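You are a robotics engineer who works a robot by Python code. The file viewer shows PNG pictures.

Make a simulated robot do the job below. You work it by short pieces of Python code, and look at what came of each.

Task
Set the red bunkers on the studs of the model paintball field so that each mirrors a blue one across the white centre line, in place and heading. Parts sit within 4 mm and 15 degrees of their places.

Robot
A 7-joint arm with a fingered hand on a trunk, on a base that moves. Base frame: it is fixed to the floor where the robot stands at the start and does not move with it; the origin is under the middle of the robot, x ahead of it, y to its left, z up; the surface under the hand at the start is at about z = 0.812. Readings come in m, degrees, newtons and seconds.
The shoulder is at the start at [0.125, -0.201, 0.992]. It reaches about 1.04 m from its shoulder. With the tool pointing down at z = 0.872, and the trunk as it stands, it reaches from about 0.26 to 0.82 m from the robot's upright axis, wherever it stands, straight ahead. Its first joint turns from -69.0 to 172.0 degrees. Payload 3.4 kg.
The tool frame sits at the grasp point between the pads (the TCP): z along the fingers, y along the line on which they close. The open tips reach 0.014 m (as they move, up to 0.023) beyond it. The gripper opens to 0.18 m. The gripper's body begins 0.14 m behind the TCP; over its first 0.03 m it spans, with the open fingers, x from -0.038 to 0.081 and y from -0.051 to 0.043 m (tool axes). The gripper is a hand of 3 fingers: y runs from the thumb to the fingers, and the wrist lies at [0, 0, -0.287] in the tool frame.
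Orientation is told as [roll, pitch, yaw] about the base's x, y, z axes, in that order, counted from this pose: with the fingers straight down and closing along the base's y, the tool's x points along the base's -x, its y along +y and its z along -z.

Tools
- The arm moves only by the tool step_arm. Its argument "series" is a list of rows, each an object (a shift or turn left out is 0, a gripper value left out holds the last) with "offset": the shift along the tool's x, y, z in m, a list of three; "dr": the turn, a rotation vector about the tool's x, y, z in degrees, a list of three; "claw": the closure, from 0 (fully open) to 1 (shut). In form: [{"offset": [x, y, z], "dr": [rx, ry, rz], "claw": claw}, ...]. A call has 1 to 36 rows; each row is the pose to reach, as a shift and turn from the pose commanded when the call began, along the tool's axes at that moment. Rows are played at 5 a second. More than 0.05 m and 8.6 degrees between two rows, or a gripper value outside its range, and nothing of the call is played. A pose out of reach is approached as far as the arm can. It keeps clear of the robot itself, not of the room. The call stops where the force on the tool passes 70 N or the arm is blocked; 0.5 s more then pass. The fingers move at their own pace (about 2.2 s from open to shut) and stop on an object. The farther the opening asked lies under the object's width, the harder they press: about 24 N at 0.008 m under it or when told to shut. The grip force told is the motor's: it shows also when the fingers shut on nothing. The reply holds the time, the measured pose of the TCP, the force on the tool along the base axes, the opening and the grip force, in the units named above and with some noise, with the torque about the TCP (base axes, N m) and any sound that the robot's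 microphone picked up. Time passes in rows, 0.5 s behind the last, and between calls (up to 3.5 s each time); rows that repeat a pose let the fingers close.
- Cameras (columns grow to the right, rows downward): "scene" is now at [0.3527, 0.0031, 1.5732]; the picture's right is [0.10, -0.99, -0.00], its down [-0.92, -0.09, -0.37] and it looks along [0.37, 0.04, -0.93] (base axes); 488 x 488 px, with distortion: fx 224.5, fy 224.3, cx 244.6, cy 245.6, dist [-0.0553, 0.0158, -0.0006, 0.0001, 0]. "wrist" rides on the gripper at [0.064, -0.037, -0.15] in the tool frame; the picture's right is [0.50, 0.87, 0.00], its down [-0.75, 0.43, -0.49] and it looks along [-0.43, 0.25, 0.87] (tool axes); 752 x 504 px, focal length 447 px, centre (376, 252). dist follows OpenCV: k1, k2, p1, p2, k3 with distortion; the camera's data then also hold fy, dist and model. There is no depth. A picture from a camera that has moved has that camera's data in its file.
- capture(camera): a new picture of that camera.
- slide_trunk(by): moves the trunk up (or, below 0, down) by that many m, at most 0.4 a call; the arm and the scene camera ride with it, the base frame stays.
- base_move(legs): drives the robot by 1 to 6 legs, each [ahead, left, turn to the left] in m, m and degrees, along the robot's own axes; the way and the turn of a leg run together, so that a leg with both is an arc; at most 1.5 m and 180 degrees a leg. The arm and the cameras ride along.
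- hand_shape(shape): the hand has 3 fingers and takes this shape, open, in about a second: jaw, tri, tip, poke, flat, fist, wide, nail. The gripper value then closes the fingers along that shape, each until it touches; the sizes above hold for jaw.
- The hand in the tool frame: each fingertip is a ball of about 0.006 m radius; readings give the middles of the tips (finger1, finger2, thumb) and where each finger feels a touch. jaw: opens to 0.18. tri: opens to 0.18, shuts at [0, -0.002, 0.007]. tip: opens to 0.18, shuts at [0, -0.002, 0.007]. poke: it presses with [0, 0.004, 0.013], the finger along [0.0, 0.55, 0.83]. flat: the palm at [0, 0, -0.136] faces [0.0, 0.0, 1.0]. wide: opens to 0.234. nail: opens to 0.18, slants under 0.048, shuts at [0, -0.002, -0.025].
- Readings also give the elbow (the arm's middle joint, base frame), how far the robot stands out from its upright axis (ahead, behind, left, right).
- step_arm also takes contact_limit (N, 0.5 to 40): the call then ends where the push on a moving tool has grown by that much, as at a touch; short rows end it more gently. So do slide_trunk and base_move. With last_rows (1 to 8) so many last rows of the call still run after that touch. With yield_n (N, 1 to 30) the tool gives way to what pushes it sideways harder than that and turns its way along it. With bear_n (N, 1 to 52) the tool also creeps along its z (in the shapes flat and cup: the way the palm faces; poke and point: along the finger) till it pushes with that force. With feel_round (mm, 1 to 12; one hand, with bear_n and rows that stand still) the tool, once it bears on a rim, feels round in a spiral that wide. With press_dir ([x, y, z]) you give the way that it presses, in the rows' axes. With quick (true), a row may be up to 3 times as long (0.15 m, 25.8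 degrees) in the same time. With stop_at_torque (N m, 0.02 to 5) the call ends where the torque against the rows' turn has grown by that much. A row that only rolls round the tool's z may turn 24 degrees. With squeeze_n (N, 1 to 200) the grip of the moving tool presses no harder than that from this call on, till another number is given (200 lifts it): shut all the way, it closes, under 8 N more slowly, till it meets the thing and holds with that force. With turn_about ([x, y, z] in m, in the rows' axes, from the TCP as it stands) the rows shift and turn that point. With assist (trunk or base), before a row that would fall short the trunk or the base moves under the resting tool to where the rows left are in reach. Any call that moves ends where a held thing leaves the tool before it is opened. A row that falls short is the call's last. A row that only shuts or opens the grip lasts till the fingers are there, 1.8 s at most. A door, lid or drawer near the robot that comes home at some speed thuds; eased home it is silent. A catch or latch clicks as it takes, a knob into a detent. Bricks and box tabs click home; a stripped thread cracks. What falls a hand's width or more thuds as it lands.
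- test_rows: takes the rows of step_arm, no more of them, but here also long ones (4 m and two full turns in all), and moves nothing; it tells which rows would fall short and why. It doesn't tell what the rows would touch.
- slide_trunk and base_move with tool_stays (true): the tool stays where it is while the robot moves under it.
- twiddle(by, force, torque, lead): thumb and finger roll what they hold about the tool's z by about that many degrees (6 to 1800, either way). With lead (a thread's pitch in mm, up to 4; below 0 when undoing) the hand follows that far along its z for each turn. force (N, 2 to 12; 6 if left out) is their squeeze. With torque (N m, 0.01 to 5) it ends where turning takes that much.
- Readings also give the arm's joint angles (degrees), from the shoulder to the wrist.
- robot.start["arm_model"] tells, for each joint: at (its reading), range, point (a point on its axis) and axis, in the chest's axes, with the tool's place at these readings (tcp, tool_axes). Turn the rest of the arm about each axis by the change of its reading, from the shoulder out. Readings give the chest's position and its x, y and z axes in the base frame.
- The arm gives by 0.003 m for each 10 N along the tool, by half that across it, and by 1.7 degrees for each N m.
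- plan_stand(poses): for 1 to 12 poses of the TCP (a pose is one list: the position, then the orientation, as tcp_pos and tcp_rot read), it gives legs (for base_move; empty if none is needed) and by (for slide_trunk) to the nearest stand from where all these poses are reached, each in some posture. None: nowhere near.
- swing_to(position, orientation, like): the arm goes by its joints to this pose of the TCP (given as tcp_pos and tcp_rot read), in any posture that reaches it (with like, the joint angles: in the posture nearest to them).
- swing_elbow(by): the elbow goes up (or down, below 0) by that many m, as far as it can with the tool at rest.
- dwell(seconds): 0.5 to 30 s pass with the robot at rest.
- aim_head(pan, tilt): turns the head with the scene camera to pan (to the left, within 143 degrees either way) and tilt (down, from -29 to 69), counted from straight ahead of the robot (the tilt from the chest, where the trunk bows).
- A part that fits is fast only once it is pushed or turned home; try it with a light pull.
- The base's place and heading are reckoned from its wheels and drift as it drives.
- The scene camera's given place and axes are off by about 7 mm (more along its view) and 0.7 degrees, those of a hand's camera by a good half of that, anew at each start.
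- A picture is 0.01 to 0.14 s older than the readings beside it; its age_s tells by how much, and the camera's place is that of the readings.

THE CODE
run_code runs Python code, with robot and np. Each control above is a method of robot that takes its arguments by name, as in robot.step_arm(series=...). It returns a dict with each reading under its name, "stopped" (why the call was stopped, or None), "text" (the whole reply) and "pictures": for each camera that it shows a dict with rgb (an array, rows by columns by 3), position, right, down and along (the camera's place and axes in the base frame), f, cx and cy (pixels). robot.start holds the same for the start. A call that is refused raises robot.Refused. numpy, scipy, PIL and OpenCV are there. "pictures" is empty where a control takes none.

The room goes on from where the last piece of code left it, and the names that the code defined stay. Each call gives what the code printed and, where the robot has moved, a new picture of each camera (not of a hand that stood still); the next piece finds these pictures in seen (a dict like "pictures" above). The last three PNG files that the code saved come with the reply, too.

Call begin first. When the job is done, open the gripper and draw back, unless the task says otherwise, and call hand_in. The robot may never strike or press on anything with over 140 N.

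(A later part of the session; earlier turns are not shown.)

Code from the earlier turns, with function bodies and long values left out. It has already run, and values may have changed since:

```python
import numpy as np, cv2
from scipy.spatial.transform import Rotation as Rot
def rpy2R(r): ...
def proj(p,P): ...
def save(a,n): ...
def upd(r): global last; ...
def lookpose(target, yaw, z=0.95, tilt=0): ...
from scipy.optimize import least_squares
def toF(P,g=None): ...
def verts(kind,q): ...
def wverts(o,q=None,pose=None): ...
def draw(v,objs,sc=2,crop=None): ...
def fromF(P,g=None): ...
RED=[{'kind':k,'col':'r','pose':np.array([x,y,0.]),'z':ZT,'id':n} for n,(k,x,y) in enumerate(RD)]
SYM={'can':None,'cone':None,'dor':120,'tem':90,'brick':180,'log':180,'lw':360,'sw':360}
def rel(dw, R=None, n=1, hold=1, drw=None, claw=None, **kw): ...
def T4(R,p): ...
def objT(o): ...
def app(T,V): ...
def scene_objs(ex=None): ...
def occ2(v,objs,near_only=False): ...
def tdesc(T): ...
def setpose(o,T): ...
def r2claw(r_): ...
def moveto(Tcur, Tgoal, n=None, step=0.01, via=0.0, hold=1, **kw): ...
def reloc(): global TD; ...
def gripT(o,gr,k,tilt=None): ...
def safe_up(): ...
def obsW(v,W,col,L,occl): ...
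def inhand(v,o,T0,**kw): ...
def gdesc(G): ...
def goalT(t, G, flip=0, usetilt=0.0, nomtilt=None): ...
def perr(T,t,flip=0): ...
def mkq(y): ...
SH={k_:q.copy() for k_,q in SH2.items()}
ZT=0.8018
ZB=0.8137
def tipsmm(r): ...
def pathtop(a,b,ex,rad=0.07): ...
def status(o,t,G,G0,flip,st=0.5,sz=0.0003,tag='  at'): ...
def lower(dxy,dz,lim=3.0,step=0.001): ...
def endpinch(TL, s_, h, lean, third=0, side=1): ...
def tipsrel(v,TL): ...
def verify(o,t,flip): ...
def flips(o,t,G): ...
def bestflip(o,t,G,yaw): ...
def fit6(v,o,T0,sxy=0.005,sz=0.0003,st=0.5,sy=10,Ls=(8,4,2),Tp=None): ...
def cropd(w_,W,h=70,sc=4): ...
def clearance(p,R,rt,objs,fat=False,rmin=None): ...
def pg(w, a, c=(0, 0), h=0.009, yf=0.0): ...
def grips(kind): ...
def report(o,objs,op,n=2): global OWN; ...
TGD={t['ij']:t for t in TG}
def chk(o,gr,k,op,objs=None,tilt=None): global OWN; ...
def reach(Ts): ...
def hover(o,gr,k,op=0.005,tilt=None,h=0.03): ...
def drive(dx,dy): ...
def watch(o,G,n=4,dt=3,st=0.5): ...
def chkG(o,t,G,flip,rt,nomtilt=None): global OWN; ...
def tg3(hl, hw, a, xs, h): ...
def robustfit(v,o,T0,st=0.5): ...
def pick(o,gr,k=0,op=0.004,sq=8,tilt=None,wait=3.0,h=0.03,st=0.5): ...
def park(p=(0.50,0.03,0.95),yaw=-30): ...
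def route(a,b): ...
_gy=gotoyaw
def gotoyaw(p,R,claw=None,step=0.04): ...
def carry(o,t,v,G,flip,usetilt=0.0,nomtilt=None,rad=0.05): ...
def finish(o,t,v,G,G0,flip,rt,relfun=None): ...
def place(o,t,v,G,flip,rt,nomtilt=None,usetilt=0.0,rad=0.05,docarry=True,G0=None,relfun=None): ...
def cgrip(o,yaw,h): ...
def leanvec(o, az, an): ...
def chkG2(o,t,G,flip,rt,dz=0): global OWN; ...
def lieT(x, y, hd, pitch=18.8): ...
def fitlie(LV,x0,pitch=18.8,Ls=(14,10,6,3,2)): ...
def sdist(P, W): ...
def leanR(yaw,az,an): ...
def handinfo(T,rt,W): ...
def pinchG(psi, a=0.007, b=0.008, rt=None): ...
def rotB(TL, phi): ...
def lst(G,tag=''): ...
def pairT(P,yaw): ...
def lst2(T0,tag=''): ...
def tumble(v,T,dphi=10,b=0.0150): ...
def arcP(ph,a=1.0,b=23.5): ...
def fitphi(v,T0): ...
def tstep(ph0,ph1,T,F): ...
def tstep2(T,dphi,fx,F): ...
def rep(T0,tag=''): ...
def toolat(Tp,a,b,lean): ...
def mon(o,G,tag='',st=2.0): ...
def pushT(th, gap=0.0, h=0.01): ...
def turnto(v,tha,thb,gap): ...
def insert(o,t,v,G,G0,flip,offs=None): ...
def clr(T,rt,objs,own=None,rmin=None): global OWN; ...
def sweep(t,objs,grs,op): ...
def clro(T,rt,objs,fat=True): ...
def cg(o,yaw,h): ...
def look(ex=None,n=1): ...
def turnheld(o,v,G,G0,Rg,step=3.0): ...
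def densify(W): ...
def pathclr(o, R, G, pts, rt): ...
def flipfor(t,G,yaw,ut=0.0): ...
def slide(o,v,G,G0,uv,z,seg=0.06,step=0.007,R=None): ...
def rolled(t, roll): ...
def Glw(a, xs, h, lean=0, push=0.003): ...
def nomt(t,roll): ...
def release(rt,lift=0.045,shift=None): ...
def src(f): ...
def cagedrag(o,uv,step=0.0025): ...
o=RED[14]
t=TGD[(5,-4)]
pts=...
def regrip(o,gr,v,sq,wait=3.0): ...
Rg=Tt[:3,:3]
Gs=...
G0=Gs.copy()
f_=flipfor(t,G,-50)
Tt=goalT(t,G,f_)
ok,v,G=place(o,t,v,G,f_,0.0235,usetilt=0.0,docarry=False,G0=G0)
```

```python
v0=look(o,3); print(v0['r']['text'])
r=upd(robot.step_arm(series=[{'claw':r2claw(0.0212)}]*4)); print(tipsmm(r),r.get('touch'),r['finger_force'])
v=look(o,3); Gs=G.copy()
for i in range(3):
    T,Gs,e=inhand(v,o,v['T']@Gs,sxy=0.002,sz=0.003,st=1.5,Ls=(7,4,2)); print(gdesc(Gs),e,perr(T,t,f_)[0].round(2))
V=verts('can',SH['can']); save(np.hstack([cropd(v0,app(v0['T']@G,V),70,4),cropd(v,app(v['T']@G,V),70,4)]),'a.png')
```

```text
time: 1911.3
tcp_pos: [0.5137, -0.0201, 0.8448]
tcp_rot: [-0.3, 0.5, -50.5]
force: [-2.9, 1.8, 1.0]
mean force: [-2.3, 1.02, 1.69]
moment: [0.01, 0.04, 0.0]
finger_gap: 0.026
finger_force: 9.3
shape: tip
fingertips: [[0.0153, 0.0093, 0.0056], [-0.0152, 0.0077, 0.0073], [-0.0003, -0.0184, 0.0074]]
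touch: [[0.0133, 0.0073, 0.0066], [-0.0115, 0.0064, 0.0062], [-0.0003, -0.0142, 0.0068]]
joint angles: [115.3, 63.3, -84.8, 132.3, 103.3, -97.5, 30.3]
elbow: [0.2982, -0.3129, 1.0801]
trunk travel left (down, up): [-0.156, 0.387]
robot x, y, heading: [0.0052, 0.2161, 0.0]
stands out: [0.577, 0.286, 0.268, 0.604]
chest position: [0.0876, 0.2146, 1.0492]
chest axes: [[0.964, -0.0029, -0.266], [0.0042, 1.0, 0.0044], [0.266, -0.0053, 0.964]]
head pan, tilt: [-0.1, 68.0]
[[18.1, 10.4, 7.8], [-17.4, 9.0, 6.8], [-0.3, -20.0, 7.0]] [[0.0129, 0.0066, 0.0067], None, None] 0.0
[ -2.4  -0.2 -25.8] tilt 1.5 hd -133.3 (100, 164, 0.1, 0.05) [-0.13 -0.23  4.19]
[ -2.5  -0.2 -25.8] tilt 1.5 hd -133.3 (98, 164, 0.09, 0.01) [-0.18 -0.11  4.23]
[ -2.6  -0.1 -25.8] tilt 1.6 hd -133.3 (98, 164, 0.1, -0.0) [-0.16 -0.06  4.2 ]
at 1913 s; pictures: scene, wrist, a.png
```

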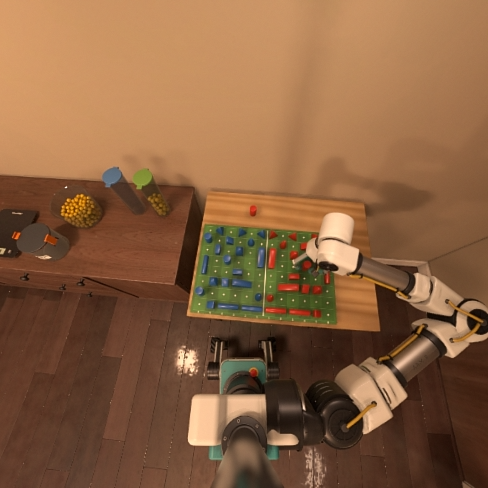

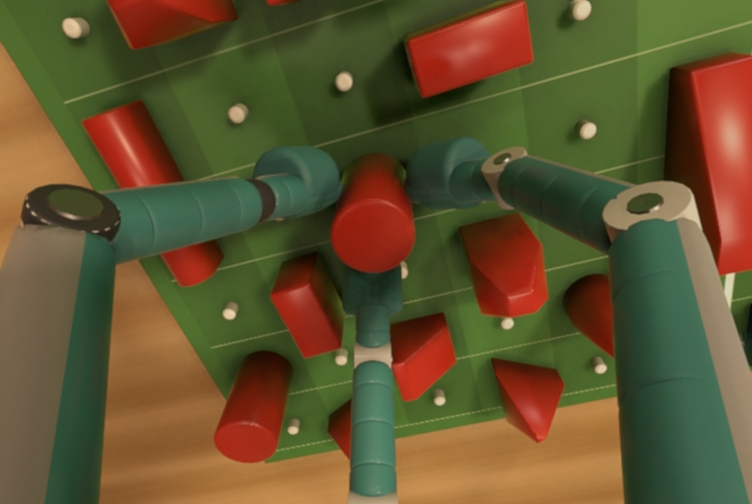

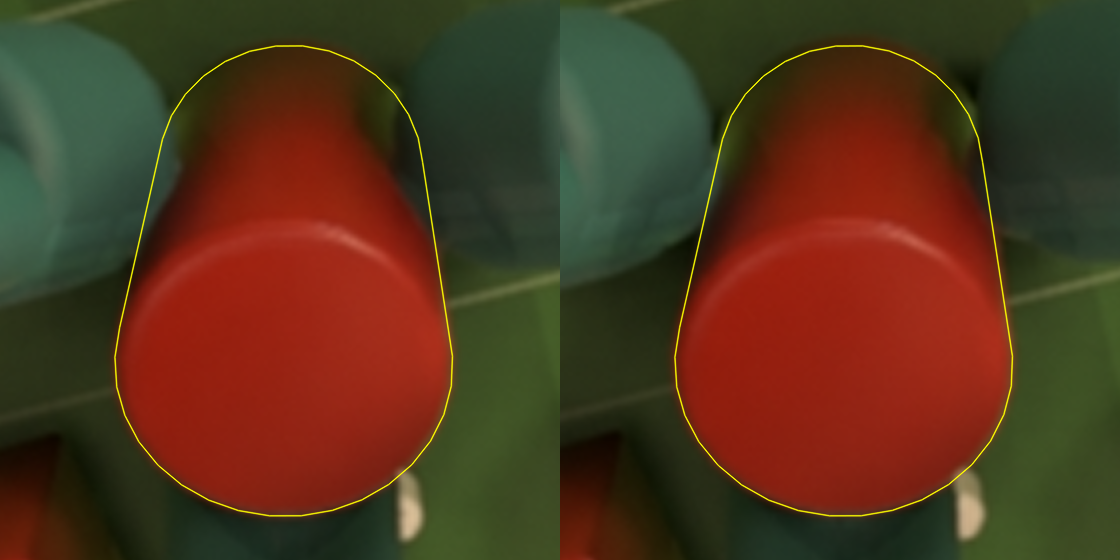

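```python
d=(v['T']@Gs)[:3,3]-v['T'][:3,3]; print(d*1000)
r=upd(robot.step_arm(series=[{'claw':r2claw(0.024)}]*4)); print(tipsmm(r),r.get('touch'),r['finger_force'])
upd(robot.dwell(seconds=1.0))
v=look(o,3)
for i in range(3):
    T,Gs,e=inhand(v,o,v['T']@Gs,sxy=0.002,sz=0.003,st=1.5,Ls=(7,4,2)); print(gdesc(Gs),e,perr(T,t,f_)[0].round(2),tdesc(T))
save(np.hstack([cropd(v,app(T,V),70,4),cropd(v,wverts(t),70,4)]),'a.png')
```

```text
[ -1.87833706   2.02249865 -25.7775071 ]
[[21.4, 11.9, 7.5], [-20.6, 11.2, 6.7], [0.0, -24.7, 6.7]] None 0.0
[ -3.4  -0.4 -26.2] tilt 1.4 hd -133.3 (101, 162, 0.11, 0.05) [-0.79  0.33  3.77] [510.7 -15.7 817.5] tilt 1.2 hd 176.6
[ -3.3  -0.5 -26. ] tilt 1.5 hd -133.3 (102, 162, 0.1, 0.03) [-0.82  0.19  3.95] [510.6 -15.8 817.6] tilt 1.2 hd 176.6
[ -3.2  -0.5 -25.9] tilt 1.6 hd -133.3 (102, 162, 0.11, 0.02) [-0.79  0.13  4.02] [510.7 -15.9 817.7] tilt 1.2 hd 176.7
at 1916 s; pictures: scene, wrist, a.png
```

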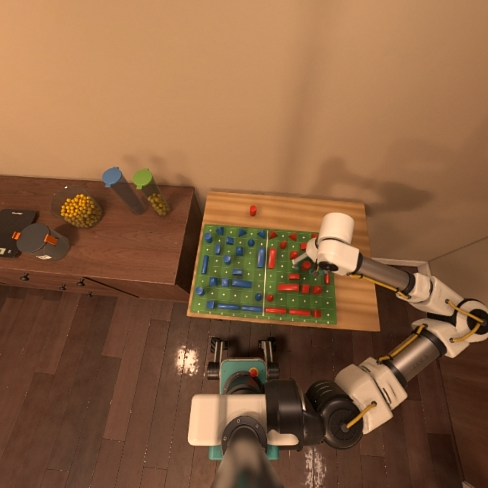

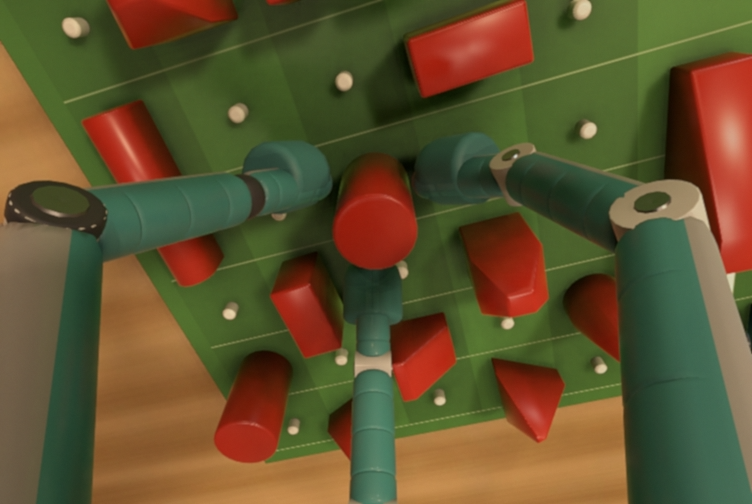

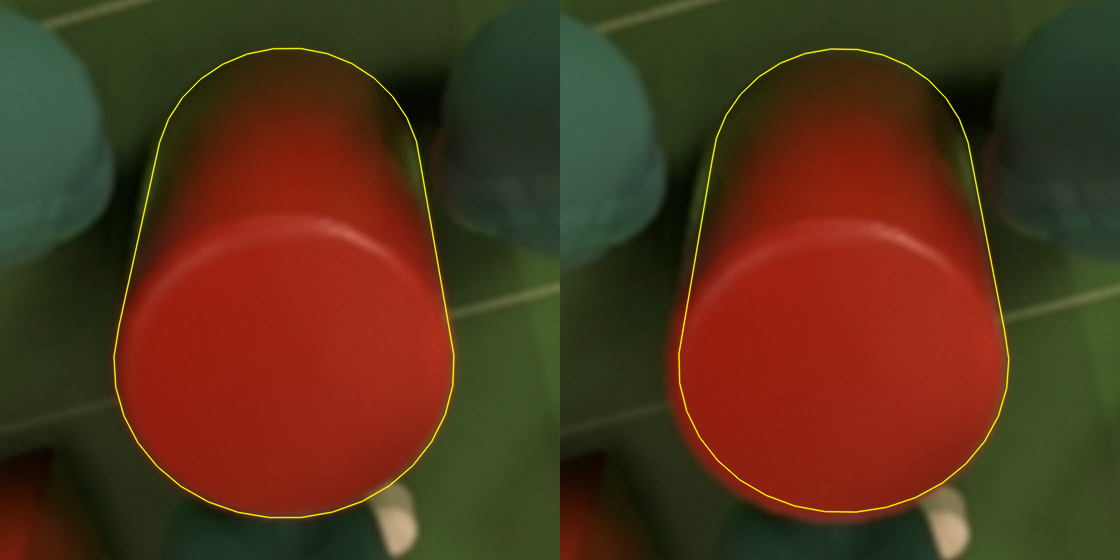

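```python
vA=v; Tc=T.copy()
for h in (0.036,0.040,0.043):
    print(h,[(y,clro(T4(rpy2R([0,0,y]),np.r_[t['pose'][:2],ZB+h+0.007]),0.024,scene_objs(o))[0]) for y in (-110,-90,-70,-50,-30,-10,10)])
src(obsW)
```

```text
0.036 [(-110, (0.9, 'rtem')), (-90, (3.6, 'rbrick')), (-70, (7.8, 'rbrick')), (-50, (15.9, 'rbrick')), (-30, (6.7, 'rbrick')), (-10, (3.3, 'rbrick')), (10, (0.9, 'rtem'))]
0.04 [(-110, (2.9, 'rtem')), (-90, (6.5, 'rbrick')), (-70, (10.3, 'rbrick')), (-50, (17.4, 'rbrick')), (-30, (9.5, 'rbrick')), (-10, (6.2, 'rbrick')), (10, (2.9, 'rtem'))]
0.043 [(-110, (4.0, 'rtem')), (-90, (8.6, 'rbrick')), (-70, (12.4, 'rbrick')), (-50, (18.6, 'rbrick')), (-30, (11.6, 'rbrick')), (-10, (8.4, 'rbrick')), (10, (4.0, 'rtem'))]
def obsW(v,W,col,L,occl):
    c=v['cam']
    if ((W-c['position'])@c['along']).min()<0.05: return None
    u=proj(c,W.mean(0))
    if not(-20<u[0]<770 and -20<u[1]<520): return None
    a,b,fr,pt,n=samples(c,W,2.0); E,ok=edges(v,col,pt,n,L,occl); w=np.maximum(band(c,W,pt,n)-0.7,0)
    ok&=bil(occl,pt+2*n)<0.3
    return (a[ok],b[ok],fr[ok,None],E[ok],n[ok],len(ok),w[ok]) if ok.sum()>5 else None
at 1916 s; pictures: none, as the robot has not moved
```

```python
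c=app(Tc,np.array([[0,0,0.025]]))[0]
r=rel(np.r_[(c-v['T'][:3,3])[:2]*0.85,0],n=2); r=upd(robot.step_arm(series=[{'claw':r2claw(0.0255)}]*3)); v=look(o); print(((c-v['T'][:3,3])*1000).round(1),r.get('touch'))
VS=[]
for y in (-50,-78,-22):
    r=moveto(v['T'],T4(rpy2R([0,0,y]),np.r_[c[:2],ZB+0.048]),step=0.005,contact_limit=3); assert not r['stopped']
    v=look(o,3); VS.append(v); T,e=fit6(v,o,Tc,sxy=0.002,sz=0.003,st=1.5,Ls=(5,3,2)); print(y,perr(T,t,f_)[0].round(2),tdesc(T),e,v['ns'],v['r'].get('touch'))
def multifit(VS,o,T0,sz=0.005,st=3,Ls=(5,3,2)):
    V=verts(o['kind'],SH[o['kind']]); occ=[occ2(v,[b for b in scene_objs(o) if b['col']=='r'],True) for v in VS]
    sg=np.array([0.005,0.005,sz,*np.radians([st,st,10 if SYM[o['kind']] is not None else 0.01]),0.0005]); x=np.zeros(7)
    mk=lambda x: T4(Rot.from_rotvec(x[3:6]).as_matrix()@T0[:3,:3],T0[:3,3]+x[:3])
    for L in Ls:
        obs=[(v,obsW(v,app(mk(x),V),'r',L,oc)) for v,oc in zip(VS,occ)]; obs=[(v,ob) for v,ob in obs if ob is not None]
        if not obs: return T0,None
        def rr(x):
            W=app(mk(x),V); out=[]
            for v,(a,b,fr,E,n,_,w) in obs:
                r=((proj(v['cam'],W[a]*(1-fr)+W[b]*fr)-E)*n).sum(1)+x[6]*1000; out.append(r-np.clip(r,0,w)*0.95)
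            return np.concatenate(out)
        def f(x):
            r=rr(x); return np.r_[np.sign(r)*np.sqrt(0.5*(np.sqrt(1+r*r/0.25)-1))/1.5,x/sg]
        x=least_squares(f,x,x_scale=0.001).x
    r=rr(x); return mk(x),(len(obs),len(r),round(float(np.median(np.abs(r))),2),round(float(x[6]*1000),2))
T,e=multifit(VS+[vA],o,Tc); print(perr(T,t,f_)[0].round(2),tdesc(T),e)
save(np.hstack([cropd(w,app(T,V),70,4) for w in VS]),'a.png')
```

```text
[-1.   0.1 -0.5] None
-50 [-0.13  0.03  3.8 ] [511.3 -16.  817.5] tilt 1.8 hd 176.7 (104, 144, 0.09, -0.04) 12 None
-78 [-0.03  0.56  4.29] [511.4 -15.4 818. ] tilt 1.6 hd 176.7 (122, 144, 0.06, 0.04) 15 None
-22 [-0.73 -0.78  3.65] [510.7 -16.8 817.4] tilt 1.2 hd 176.7 (89, 145, 0.09, -0.01) 9 None
[ 1.25 -0.68 -0.24] [512.7 -16.7 813.5] tilt 1.2 hd 176.7 (4, 351, 0.14, 0.81)
at 1926 s; pictures: scene, wrist, a.png
```

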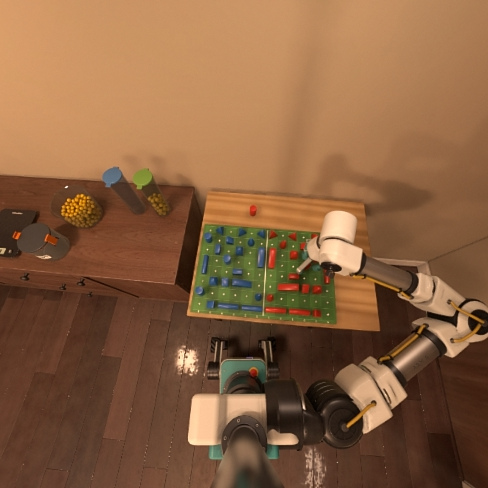

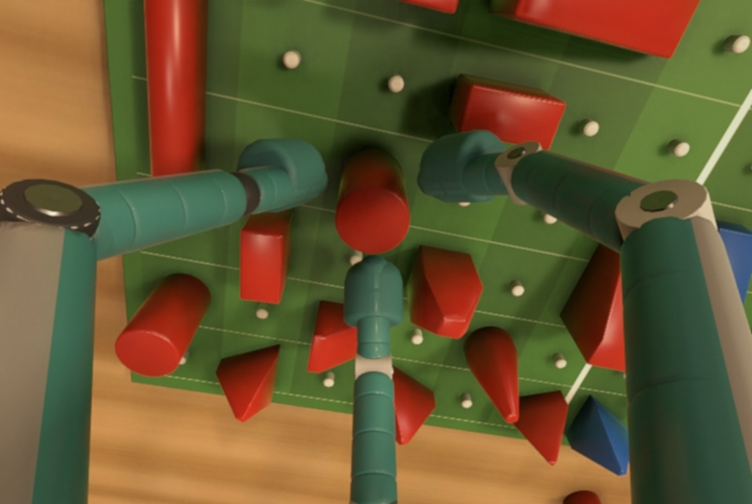

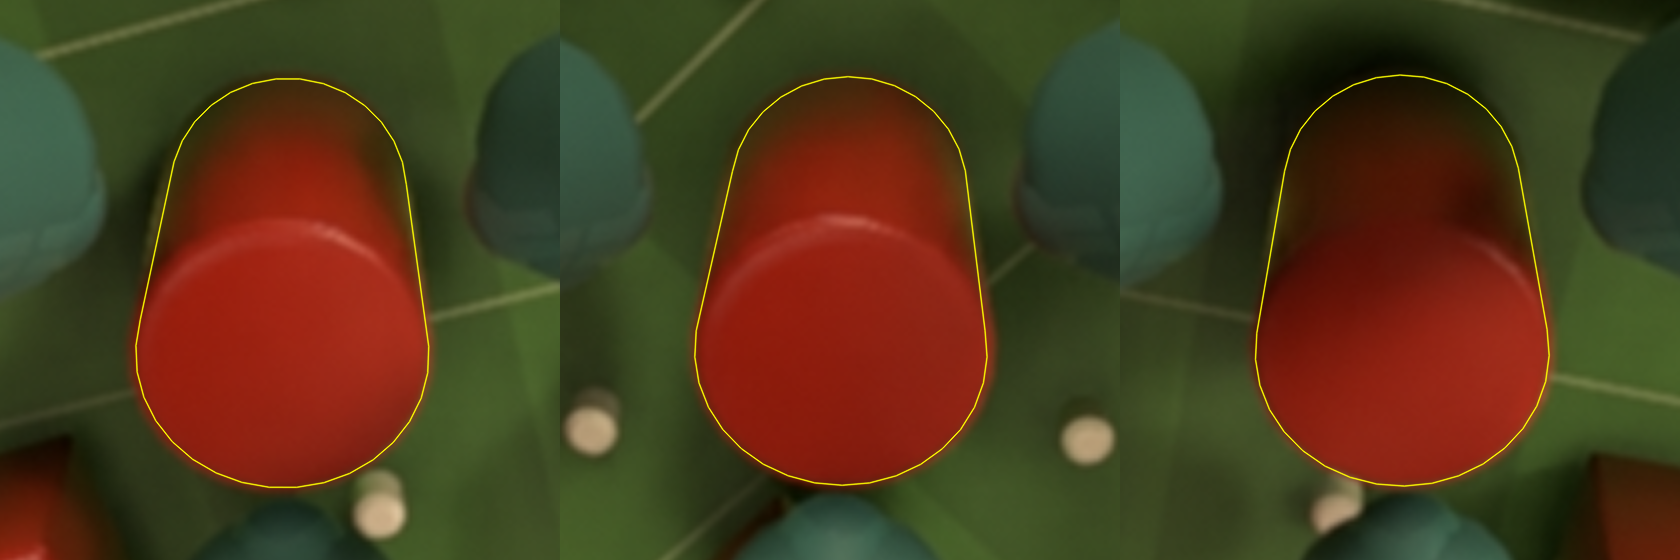

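```python
r=rel([0,0,0.03],n=4)
o['held']=False; o['z']=ZB; setpose(o,T)
VS2=[]
for y in (-20,30,-70,-120):
    p=np.r_[t['pose'][:2]+[0.012,-0.008],0.905]
    tx=reach([T4(rpy2R([0,0,y]),p)])
    if not tx.startswith('every'): print(y,tx); continue
    r=gotoyaw(p,rpy2R([0,0,y])); assert not r['stopped']; VS2.append(look(None,3)); print(y,VS2[-1]['ns'])
for b,tt in ((o,t),(RED[13],TGD[(7,-6)])):
    for st in (3,0.05):
        T,e=multifit(VS2+(VS if b is o else []),b,objT(b),st=st); print(b['id'],st,perr(T,tt)[0].round(2),tdesc(T),e,'top',((app(T,np.array([[0,0,0.045]]))[0]-objT(tt)[:3,3])*1000).round(2))
save(np.hstack([cropd(w,wverts(t),70,4) for w in VS2]),'a.png')
```

```text
-20 16
30 21
-70 9
-120 13
14 3 [ 1.03 -0.83 -0.73] [512.5 -16.8 813. ] tilt 0.7 hd 176.7 (7, 586, 0.14, 0.96) top [ 0.52 -0.58 44.26]
14 0.05 [ 0.63 -0.63 -0.76] [512.1 -16.6 812.9] tilt 0.0 hd 176.7 (7, 590, 0.13, 0.93) top [ 0.62 -0.63 44.24]
13 3 [ 0.91 -0.34 -0.63] [ 588.9 -107.2  813.1] tilt 0.9 hd 175.1 (4, 344, 0.24, 0.64) top [ 0.5   0.26 44.37]
13 0.05 [ 0.62  0.06 -0.58] [ 588.6 -106.8  813.1] tilt 0.0 hd 175.1 (4, 341, 0.24, 0.51) top [ 0.62  0.07 44.42]
at 1938 s; pictures: scene, wrist
```

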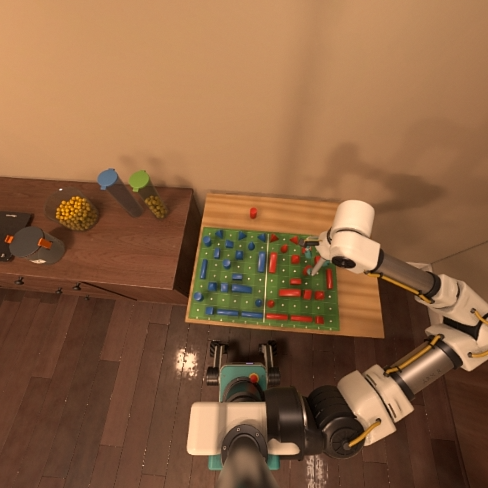

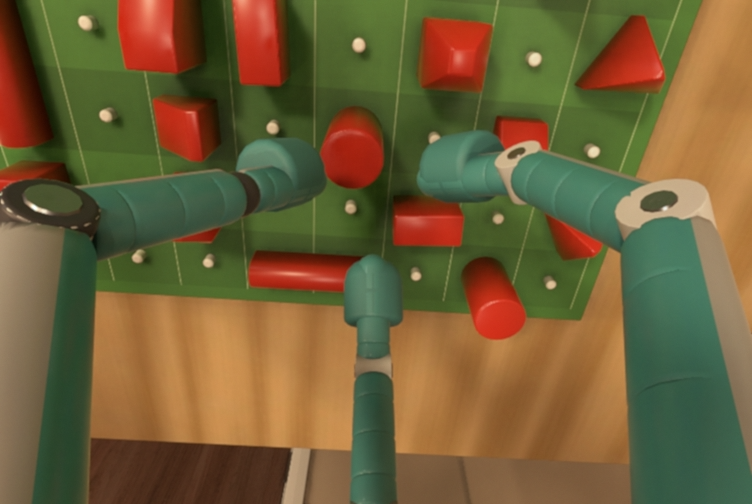

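```python
T,e=multifit(VS2+VS,o,objT(o),st=0.05); setpose(o,T); o['tg']=(5,-4); t['done']=True
r=safe_up(); r=gotoyaw((0.60,0.06,0.93),rpy2R([0,0,-55]))
o=RED[15]; t=TGD[(2,-6)]; gr=cg(o,-55,0.026)
print(clr(gripT(o,gr,0),0.024,scene_objs(o),own=o))
for yaw in (-70,-60,-55,-50,-40):
    Tt=T4(rpy2R([0,0,yaw]),np.r_[t['pose'][:2],ZB+0.033]); print(yaw,clr(Tt,0.0245,scene_objs(o),own=t),clro(Tt,0.0245,scene_objs(o)))
v,G,ok=pick(o,gr,0,op=0.0055,sq=9); G0=G.copy(); v,GF,e=mon(o,G0,st=1.0); FF=v['r']['finger_force']
```

```text
(50.0, None, 41)
-70 (9.9, 'stud', 403) [(13.8, 'rtem'), (22.4, 'rsw')]
-60 (9.9, 'stud', 398) [(17.5, 'rsw'), (19.4, 'rtem')]
-55 (10.4, 'stud', 395) [(15.1, 'rsw'), (22.1, 'rtem')]
-50 (11.3, 'stud', 394) [(12.9, 'rsw'), (24.8, 'rtem')]
-40 (8.7, 'rsw(1, -5)', 392) [(8.7, 'rsw'), (20.0, 'rtem')]
  part 15 moved [-0.43  0.54] -0.0 (73, 101, 0.14, 0.12) studs 1 lm 1 dp [-0.9 -0.   0.4]
  part 15 moved [ 0.49 -0.12] -0.0 (94, 132, 0.18, 0.18) studs 0 lm 1 dp [-2.1 -0.7  0.2]
  off [ 0.8 -1.4 30.9] tips r [23.7 24.4 23.6]
  down: stop None off [ 1.3  0.  -1.3] None
  part 15 moved [0.52 0.55] -0.0 (113, 159, 0.24, 0.38) studs 0 lm 0 dp [0. 0. 0.]
  shut [[14.0, 7.5, 7.6], [-17.5, 9.9, 7.4], [-0.1, -16.7, 6.6]] 8.8 [True, True, True]
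  lower: stopped in row 5: the force on the tool changed by as much as was asked; the commanded pose now lies on the row's line, as far along as the tool got [-0.2, -0.6, 2.0] []
  grip [  1.6   0.5 -31.4] tilt 0.8 hd -112.8 (108, 158, 0.25, 0.46) [-0.3, -0.15, 1.55] dp [0. 0. 0.]
  hold [  1.6   0.7 -31.3] tilt 1.6 hd -112.8 (106, 156, 0.21, 0.52) [[14.9, 8.5, 7.3], [-14.9, 9.6, 5.9], [-0.1, -16.7, 6.6]] 8.7
  hold [  1.9   0.2 -31.3] tilt 1.6 hd -112.7 (101, 156, 0.18, 0.5) [[13.9, 8.4, 6.0], [-17.0, 9.0, 7.0], [-0.3, -18.7, 7.1]] 9.0
  drift 0.61 NOT STEADY
 [  1.4   0.  -30. ] tilt 2.1 hd -112.7 (103, 157, 0.15, 0.25) 8.6 tips [[-2.4, -16.7, 24.3], [-14.7, 10.0, 21.6], [17.1, 6.8, 23.1]] touch [[-2.1, -13.8, 23.0], [-11.8, 8.4, 22.3], [12.8, 3.9, 23.4]]
at 1962 s; pictures: scene, wrist, a.png
```

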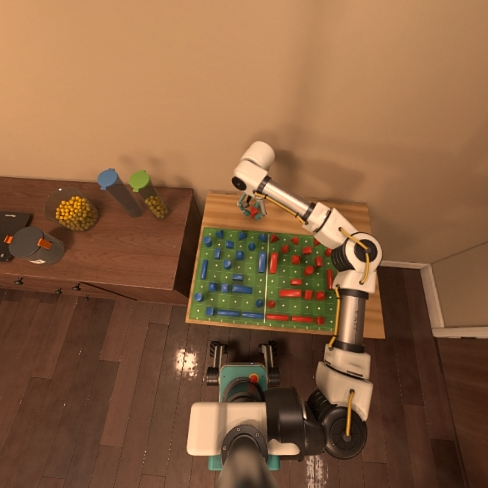

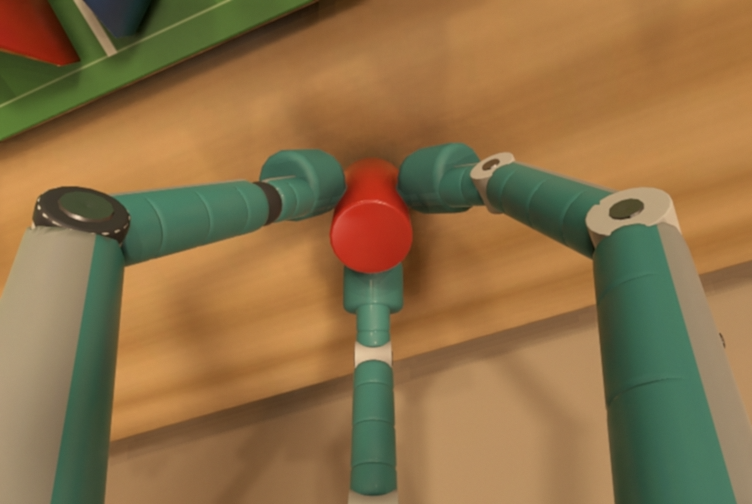

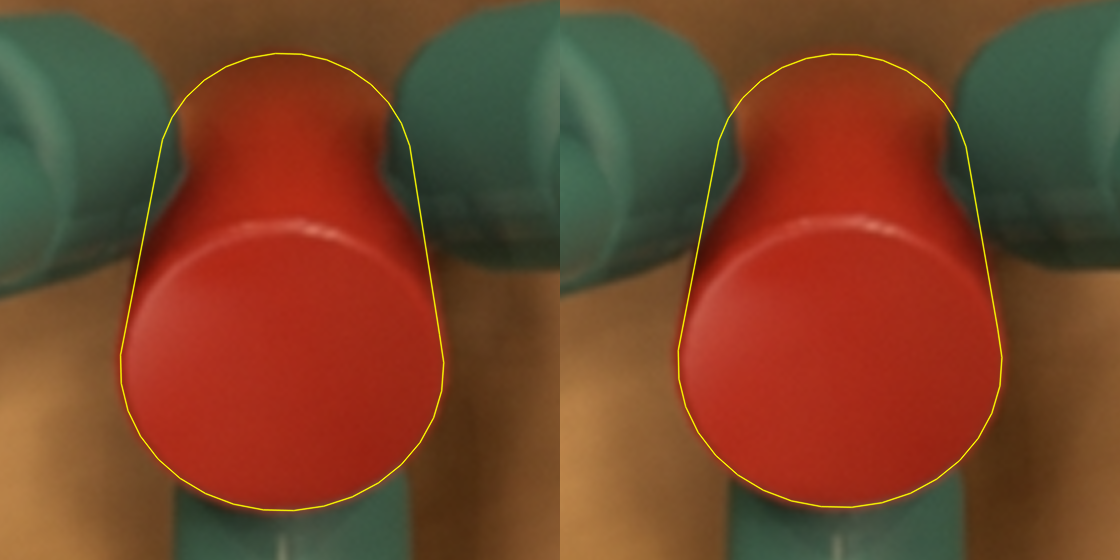

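```python
FF=9.0
f_=flipfor(t,G,-57); Rg=goalT(t,G,f_)[:3,:3]
pts=[(0.25,0.066,ZT+0.006),(0.24,-0.31,ZT+0.007),(0.20,-0.335,ZT+0.007),(0.06,-0.335,ZT+0.009)]
print(pathclr(o,Rg,G,pts,0.0185)); tx=reach([T4(Rg,fromF(p)-Rg@G[:3,3]) for p in pts]); print(tx); assert tx.startswith('every')
v,G=slide(o,v,G,G0,pts[1][:2],pts[1][2],seg=0.06,step=0.006)
```

```text
[((44.5, 'rdor'), 46), ((99, None), 56), ((41.8, 'rcan'), 96)]
every row is in reach
   [248.   6.   7.] [  1.1   0.3 -29.6] tilt 2.8 hd -112.7 (105, 157, 0.21, 0.11) 9.1
   [246. -55.   9.] [  0.4  -0.5 -29.6] tilt 2.3 hd -112.7 (92, 158, 0.19, 0.13) 9.8
   [ 245. -115.    6.] [  0.9  -0.1 -29.8] tilt 2.9 hd -112.7 (93, 156, 0.13, 0.1) 8.8
   [ 244. -175.    9.] [  0.6   0.1 -30. ] tilt 2.2 hd -112.7 (87, 157, 0.16, 0.06) 8.4
   [ 243. -235.    7.] [  0.7   0.  -29.9] tilt 2.2 hd -112.7 (89, 157, 0.12, 0.06) 8.6
   [ 240. -295.    8.] [  0.2   0.2 -29.9] tilt 2.1 hd -112.7 (90, 157, 0.14, 0.07) 9.4
   [ 239. -309.    8.] [  0.7   0.2 -29.8] tilt 2.2 hd -112.7 (89, 157, 0.12, 0.07) 8.7
at 1982 s; pictures: scene, wrist
```

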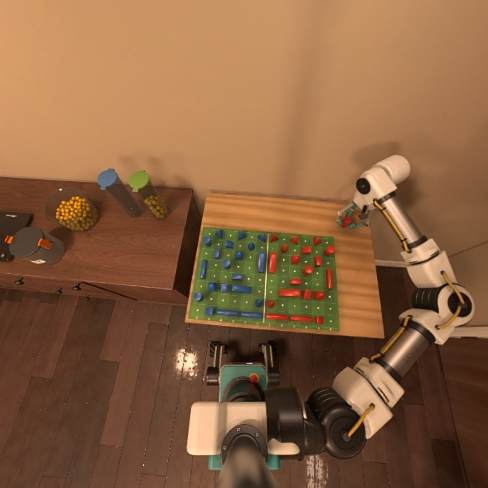

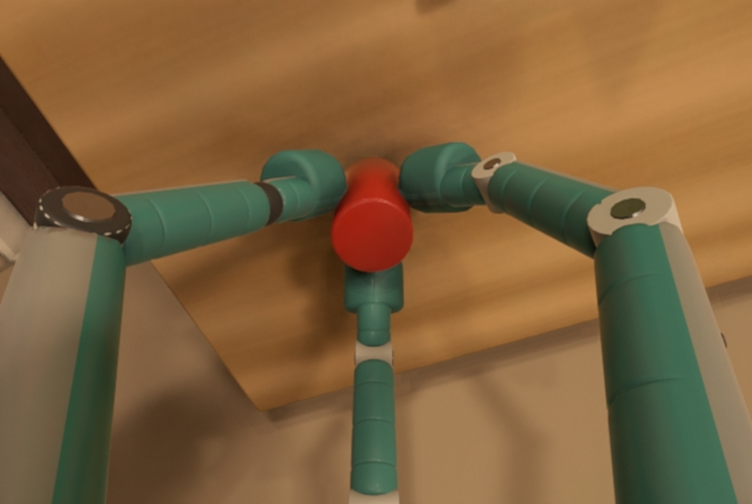

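```python
for p in pts[2:]: v,G=slide(o,v,G,G0,p[:2],p[2],seg=0.06,step=0.006)
r=rel([0,0,0.004],n=1)
print(v['r']['robot x, y, heading'],v['r']['elbow'],v['r']['stands out'])
x,y,_=v['r']['robot x, y, heading']
r=upd(robot.base_move(legs=[[-0.125-x,0.085-y,0]],tool_stays=True)); print(r['text'])
v,G_,e=mon(o,GF,st=1.0)
```

```text
[ 201. -333.    8.] [  0.7   0.3 -29.7] tilt 2.2 hd -112.7 (91, 157, 0.18, 0.09) 8.9
   [ 141. -335.   10.] [  0.6   0.2 -29.7] tilt 2.1 hd -112.7 (88, 158, 0.2, 0.09) 9.3
   [  78. -335.   10.] [  0.8   0.2 -29.8] tilt 2.0 hd -112.7 (94, 158, 0.18, 0.07) 8.8
   [  61. -336.   12.] [  0.9   0.5 -29.9] tilt 2.2 hd -112.7 (87, 157, 0.19, 0.04) 8.5
[0.0052, 0.2161, 0.0] [0.2033, -0.3541, 1.0497] [0.597, 0.285, 0.268, 0.654]
time: 1997.1
tcp_pos: [0.5309, -0.2089, 0.8455]
tcp_rot: [0.0, 0.1, -55.3]
force: [0.5, -0.4, -0.5]
moment: [0.0, 0.01, -0.01]
finger_gap: 0.024
finger_force: 8.8
shape: tip
fingertips: [[0.0157, 0.0086, 0.0066], [-0.0161, 0.0102, 0.0061], [0.0004, -0.0177, 0.0066]]
touch: [[0.0125, 0.0069, 0.007], [-0.0127, 0.0085, 0.007], [-0.0004, -0.0139, 0.0074]]
joint angles: [116.6, 54.0, -86.8, 103.0, 97.9, -99.4, 14.9]
elbow: [0.2217, -0.4112, 1.0762]
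trunk travel left (down, up): [-0.141, 0.401]
robot x, y, heading: [-0.1276, 0.0859, -0.3]
stands out: [0.726, 0.29, 0.266, 0.573]
chest position: [-0.0367, 0.0802, 1.0357]
chest axes: [[0.9563, -0.0004, -0.2923], [0.0018, 1.0, 0.0047], [0.2923, -0.0051, 0.9563]]
head pan, tilt: [-0.1, 68.0]
 [  0.6   0.3 -29.8] tilt 1.9 hd -112.8 (93, 158, 0.21, 0.06) 9.0 tips [[-2.3, -17.7, 22.8], [-14.8, 11.7, 21.5], [16.4, 6.5, 23.5]] touch [[-2.1, -12.7, 23.1], [-11.2, 10.1, 22.7], [11.8, 5.7, 22.7]]
at 1998 s; pictures: scene, wrist
```

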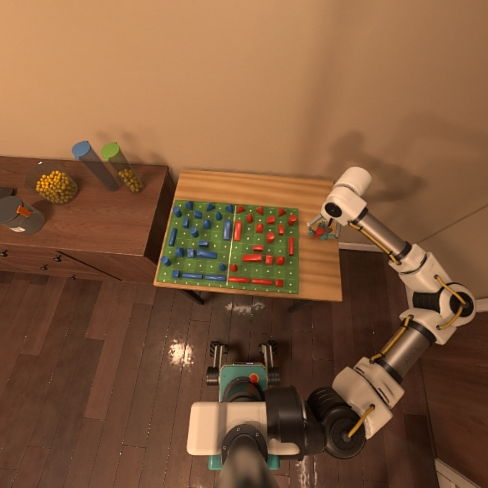

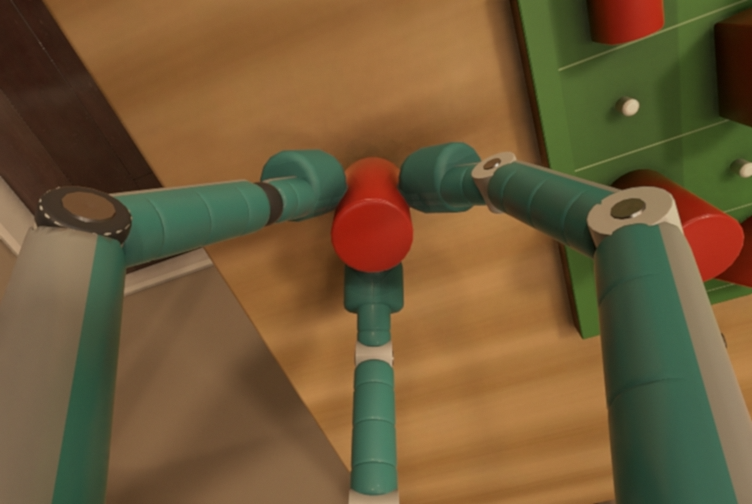

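```python
pts=[(0.06,-0.335,ZT+0.014),(-0.08,-0.32,ZB+0.016),(-0.105,-0.30,ZB+0.016),(-0.105,-0.231,ZB+0.016),(-0.105,-0.231,ZB)]
print(pathclr(o,Rg,G,pts,0.0185)); tx=reach([T4(Rg,fromF(p)-Rg@G[:3,3]) for p in pts]); print(tx); assert tx.startswith('every')
d=fromF(pts[1])-fromF(pts[0]); r=rel(d,n=24); print(r['stopped'],r['finger_force'])
reloc(); v,G_,e=mon(o,GF,st=1.0); print(v['ns'],v['nl'],(v['dp']*1000).round(1),(toF((v['T']@G)[:3,3])*1000).round(1))
save(draw(v,scene_objs(o),1),'a.png')
```

```text
[((50.8, 'rlog'), 235), ((65.6, 'rtem'), 375), ((22.0, 'rsw'), 400), ((16.0, 'rsw'), 400)]
every row is in reach
None 8.8
reloc 1 0.0 [-0.4  2.9  1.2  1.  -0.3  1. ] TD [1.2 0.8 0. ] 0.42
 [  0.5   0.6 -30. ] tilt 2.0 hd -112.7 (95, 158, 0.19, 0.03) 9.4 tips [[-2.3, -17.0, 23.4], [-15.4, 12.3, 22.1], [16.6, 6.8, 23.7]] touch [[-2.3, -14.4, 23.4], [-12.0, 8.6, 22.3], [12.3, 5.6, 23.4]]
2 1 [  0.3   1.   -0.4  -0.7 -11.9   0.4] [ -79.1 -318.4  827.4]
at 2004 s; pictures: scene, wrist, a.png
```

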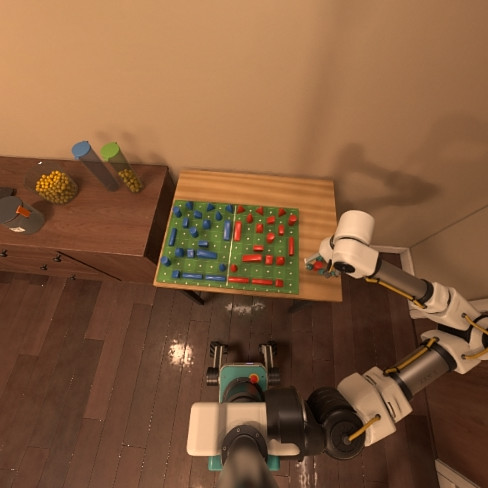

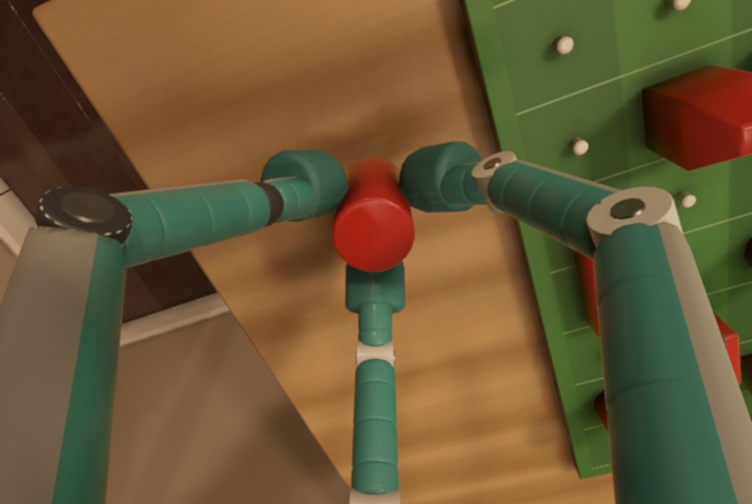

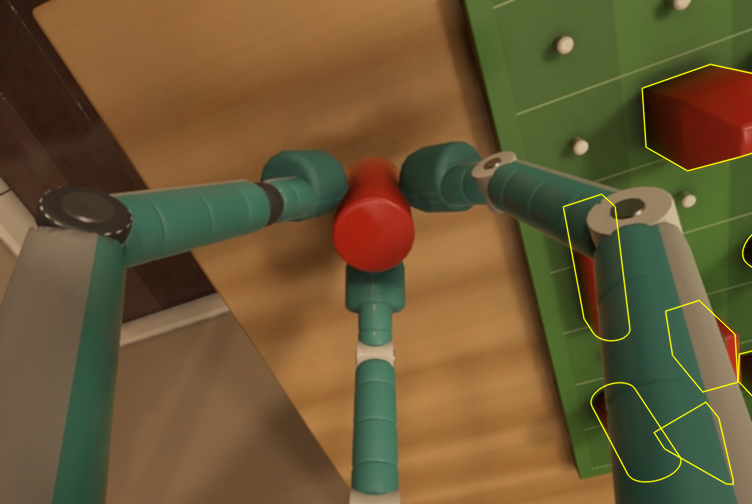

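```python
v,G=slide(o,v,G,G0,(-0.105,-0.275),ZB+0.020,seg=0.035,step=0.005); reloc()
v=look(o); print(v['ns'],v['nl'],(v['dp']*1000).round(1))
v,G=slide(o,v,G,G0,(-0.105,-0.231),ZB+0.018,seg=0.03,step=0.005); print(v['ns'],v['nl'],(v['dp']*1000).round(1),gdesc(G),perr(v['T']@G,t,f_)[0].round(1), v['r']['joint angles'])
save(draw(v,scene_objs(o)+[app(v['T']@G,V)],1),'a.png')
```

```text
[ -97. -289.   32.] [  0.9   0.6 -30.1] tilt 2.2 hd -112.7 (89, 157, 0.2, 0.02) 9.1
   [-106. -275.   34.] [  0.5   0.1 -30. ] tilt 1.6 hd -112.8 (83, 158, 0.24, 0.01) 8.3
reloc 3 0.03 [ 1.4  0.2 -1.7  8.6 -1.2  2.4] TD [2.3 0.1 0. ] 0.56
6 5 [-0.5  0.2 -0.5  2.2 -0.  -4.1]
   [-106. -244.   31.] [  0.1   0.1 -29.6] tilt 1.3 hd -112.8 (111, 159, 0.16, 0.06) 9.1
   [-106. -231.   31.] [  0.2   0.1 -29.5] tilt 1.5 hd -112.8 (104, 159, 0.14, 0.09) 9.4
5 10 [ 0.4 -0.2 -1.8  5.2 -4.  -4.3] [  0.9   0.5 -31.3] tilt 1.3 hd -112.8 [-0.4 -0.1 16.9] [119.6, 55.6, -82.1, 133.5, 108.2, -98.3, 44.8]
at 2013 s; pictures: scene, wrist, a.png
```

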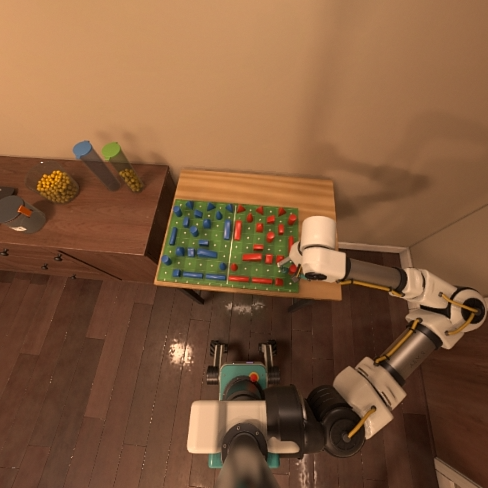

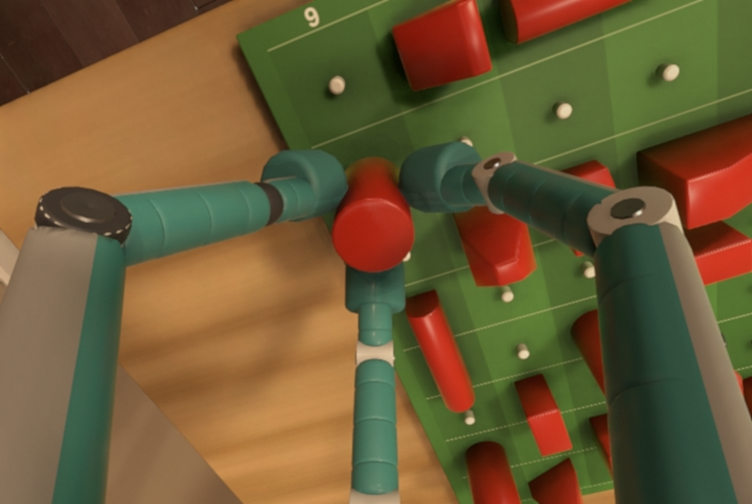

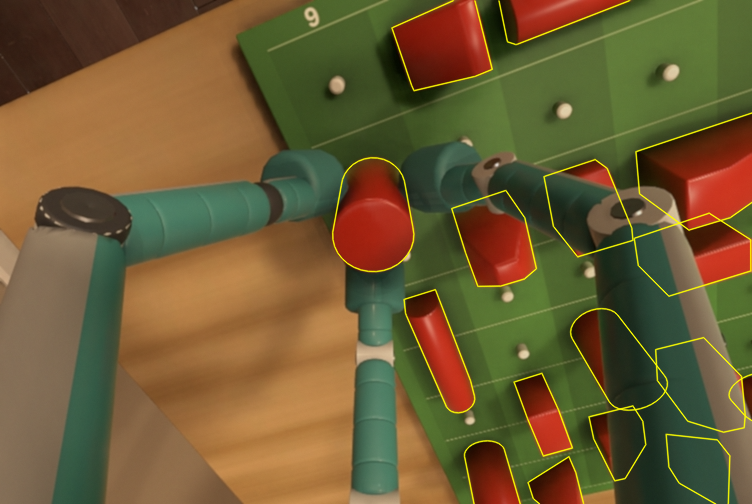

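```python
G0=G.copy(); f_=flipfor(t,G,-57)
ok,v,G=place(o,t,v,G,f_,0.0245,usetilt=0.0,docarry=False,G0=G0); print(ok)
```

```text
align [-0.47  0.46 13.37] 0.0 | [  0.8   0.4 -31.2] tilt 1.2 hd -112.8 (105, 157, 0.17, 0.47) studs 4 8.9
  lower: None [-0.2, -0.8, -1.4] []
  at [-0.03 -0.54  9.19] 0.0 | [  0.9   0.6 -31.2] tilt 1.4 hd -112.8 (102, 157, 0.17, 0.41) F [-0.11, -0.2, -0.28] 8.8
  lower: None [-0.3, 0.5, -0.6] []
  at [0.65 0.39 2.07] 0.1 | [  1.    0.6 -31.2] tilt 1.4 hd -112.8 (90, 157, 0.17, 0.46) F [0.01, 0.24, -0.1] 8.9
  lower: stopped in row 6: the force on the tool changed by as much as was asked; the commanded pose now lies on the row's line, as far along as the tool got [0.4, 0.7, 1.7] []
  at [ 0.62  0.11 -0.35] 0.0 | [  1.2   0.7 -31.2] tilt 1.4 hd -112.8 (94, 157, 0.19, 0.54) F [0.5, -0.2, 1.14] 9.4
  open [[21.3, 12.1, 6.9], [-21.6, 13.0, 7.0], [-0.1, -23.8, 6.2]] None
  placed (2, -6) [-0.44  0.08  0.  ] -0.0 (109, 123, 0.14, 0.51)
True
at 2024 s; pictures: scene, wrist, b.png
```

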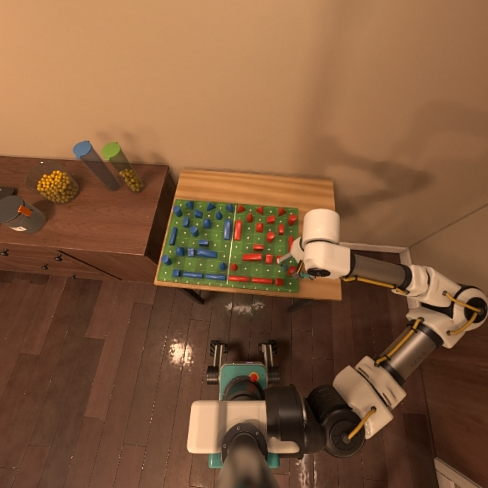

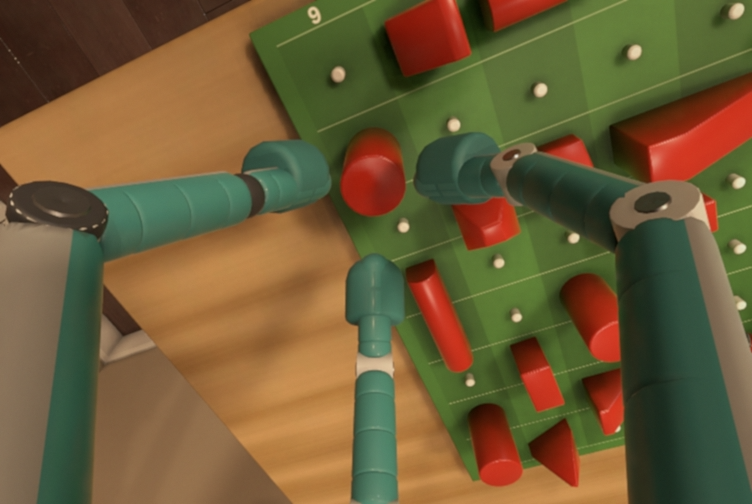

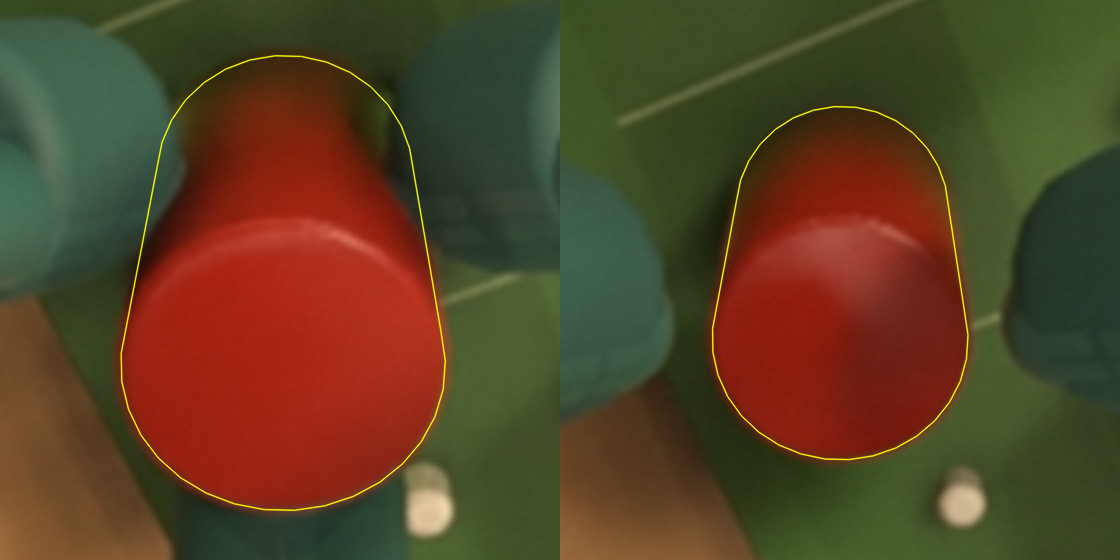

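```python
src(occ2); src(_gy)
r=safe_up(); r=rel([0,0,0.015],n=1); r=upd(robot.step_arm(series=[{'claw':0.0}]*8)); print(tipsmm(r))
SV=[]
def survey(lst,sh):
    for (u_,v_,y) in lst:
        p,R=lookpose(fromF([u_,v_,ZB]),y,z=0.94); dd=np.linalg.norm(p[:2]-sh)
        tx=reach([T4(R,p)]) if 0.37<dd<0.66 else 'out of ring'
        if not tx.startswith('every'): print((u_,v_,y),'skip',round(dd,2),tx[:50]); continue
        r=gotoyaw(p,R); assert not r['stopped'],r['text']; w=look(None,2); SV.append(w); print((u_,v_,y),round(dd,2),w['ns'],w['nl'],(w['dp'][:3]*1000).round(1))
sh=np.array([-0.003,-0.114])
survey([(-0.09,-0.17,-55),(-0.09,-0.05,-55),(0.07,-0.06,-55),(0.07,-0.18,-55),(0.07,-0.18,30),(0.07,-0.06,30),(-0.09,-0.05,30),(-0.09,-0.17,30),(-0.09,-0.17,-120),(-0.09,-0.05,-120),(0.07,-0.06,-120),(0.07,-0.18,-120)],sh)
```

```text
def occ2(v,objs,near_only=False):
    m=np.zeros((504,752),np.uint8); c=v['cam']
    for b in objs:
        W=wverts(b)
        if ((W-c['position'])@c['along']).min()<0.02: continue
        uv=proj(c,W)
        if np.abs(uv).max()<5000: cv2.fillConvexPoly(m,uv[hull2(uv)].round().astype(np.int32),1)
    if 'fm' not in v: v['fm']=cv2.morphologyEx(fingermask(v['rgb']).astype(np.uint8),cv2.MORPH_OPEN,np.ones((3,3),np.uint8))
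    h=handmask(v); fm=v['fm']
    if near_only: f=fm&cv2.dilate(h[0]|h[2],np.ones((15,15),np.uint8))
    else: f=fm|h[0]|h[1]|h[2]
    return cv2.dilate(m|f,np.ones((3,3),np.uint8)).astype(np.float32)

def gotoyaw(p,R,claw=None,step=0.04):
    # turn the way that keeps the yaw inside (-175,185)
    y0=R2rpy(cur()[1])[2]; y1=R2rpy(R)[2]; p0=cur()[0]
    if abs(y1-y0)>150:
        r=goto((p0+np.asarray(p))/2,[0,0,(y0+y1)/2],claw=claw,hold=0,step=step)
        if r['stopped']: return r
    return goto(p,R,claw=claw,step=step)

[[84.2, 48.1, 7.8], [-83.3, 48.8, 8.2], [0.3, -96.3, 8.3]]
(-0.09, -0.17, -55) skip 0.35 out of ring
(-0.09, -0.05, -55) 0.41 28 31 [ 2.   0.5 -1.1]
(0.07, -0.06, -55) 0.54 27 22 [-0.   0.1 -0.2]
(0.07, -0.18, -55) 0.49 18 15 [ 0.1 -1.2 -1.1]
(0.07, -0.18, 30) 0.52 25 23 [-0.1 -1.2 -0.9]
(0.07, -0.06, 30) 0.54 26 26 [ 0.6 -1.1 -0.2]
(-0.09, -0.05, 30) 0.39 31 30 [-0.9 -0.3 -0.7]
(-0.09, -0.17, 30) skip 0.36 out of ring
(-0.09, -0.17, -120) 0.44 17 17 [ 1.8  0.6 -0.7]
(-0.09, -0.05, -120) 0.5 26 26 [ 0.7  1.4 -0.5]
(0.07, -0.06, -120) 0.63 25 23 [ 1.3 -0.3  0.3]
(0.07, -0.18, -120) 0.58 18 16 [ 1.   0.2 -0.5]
at 2056 s; pictures: scene, wrist
```

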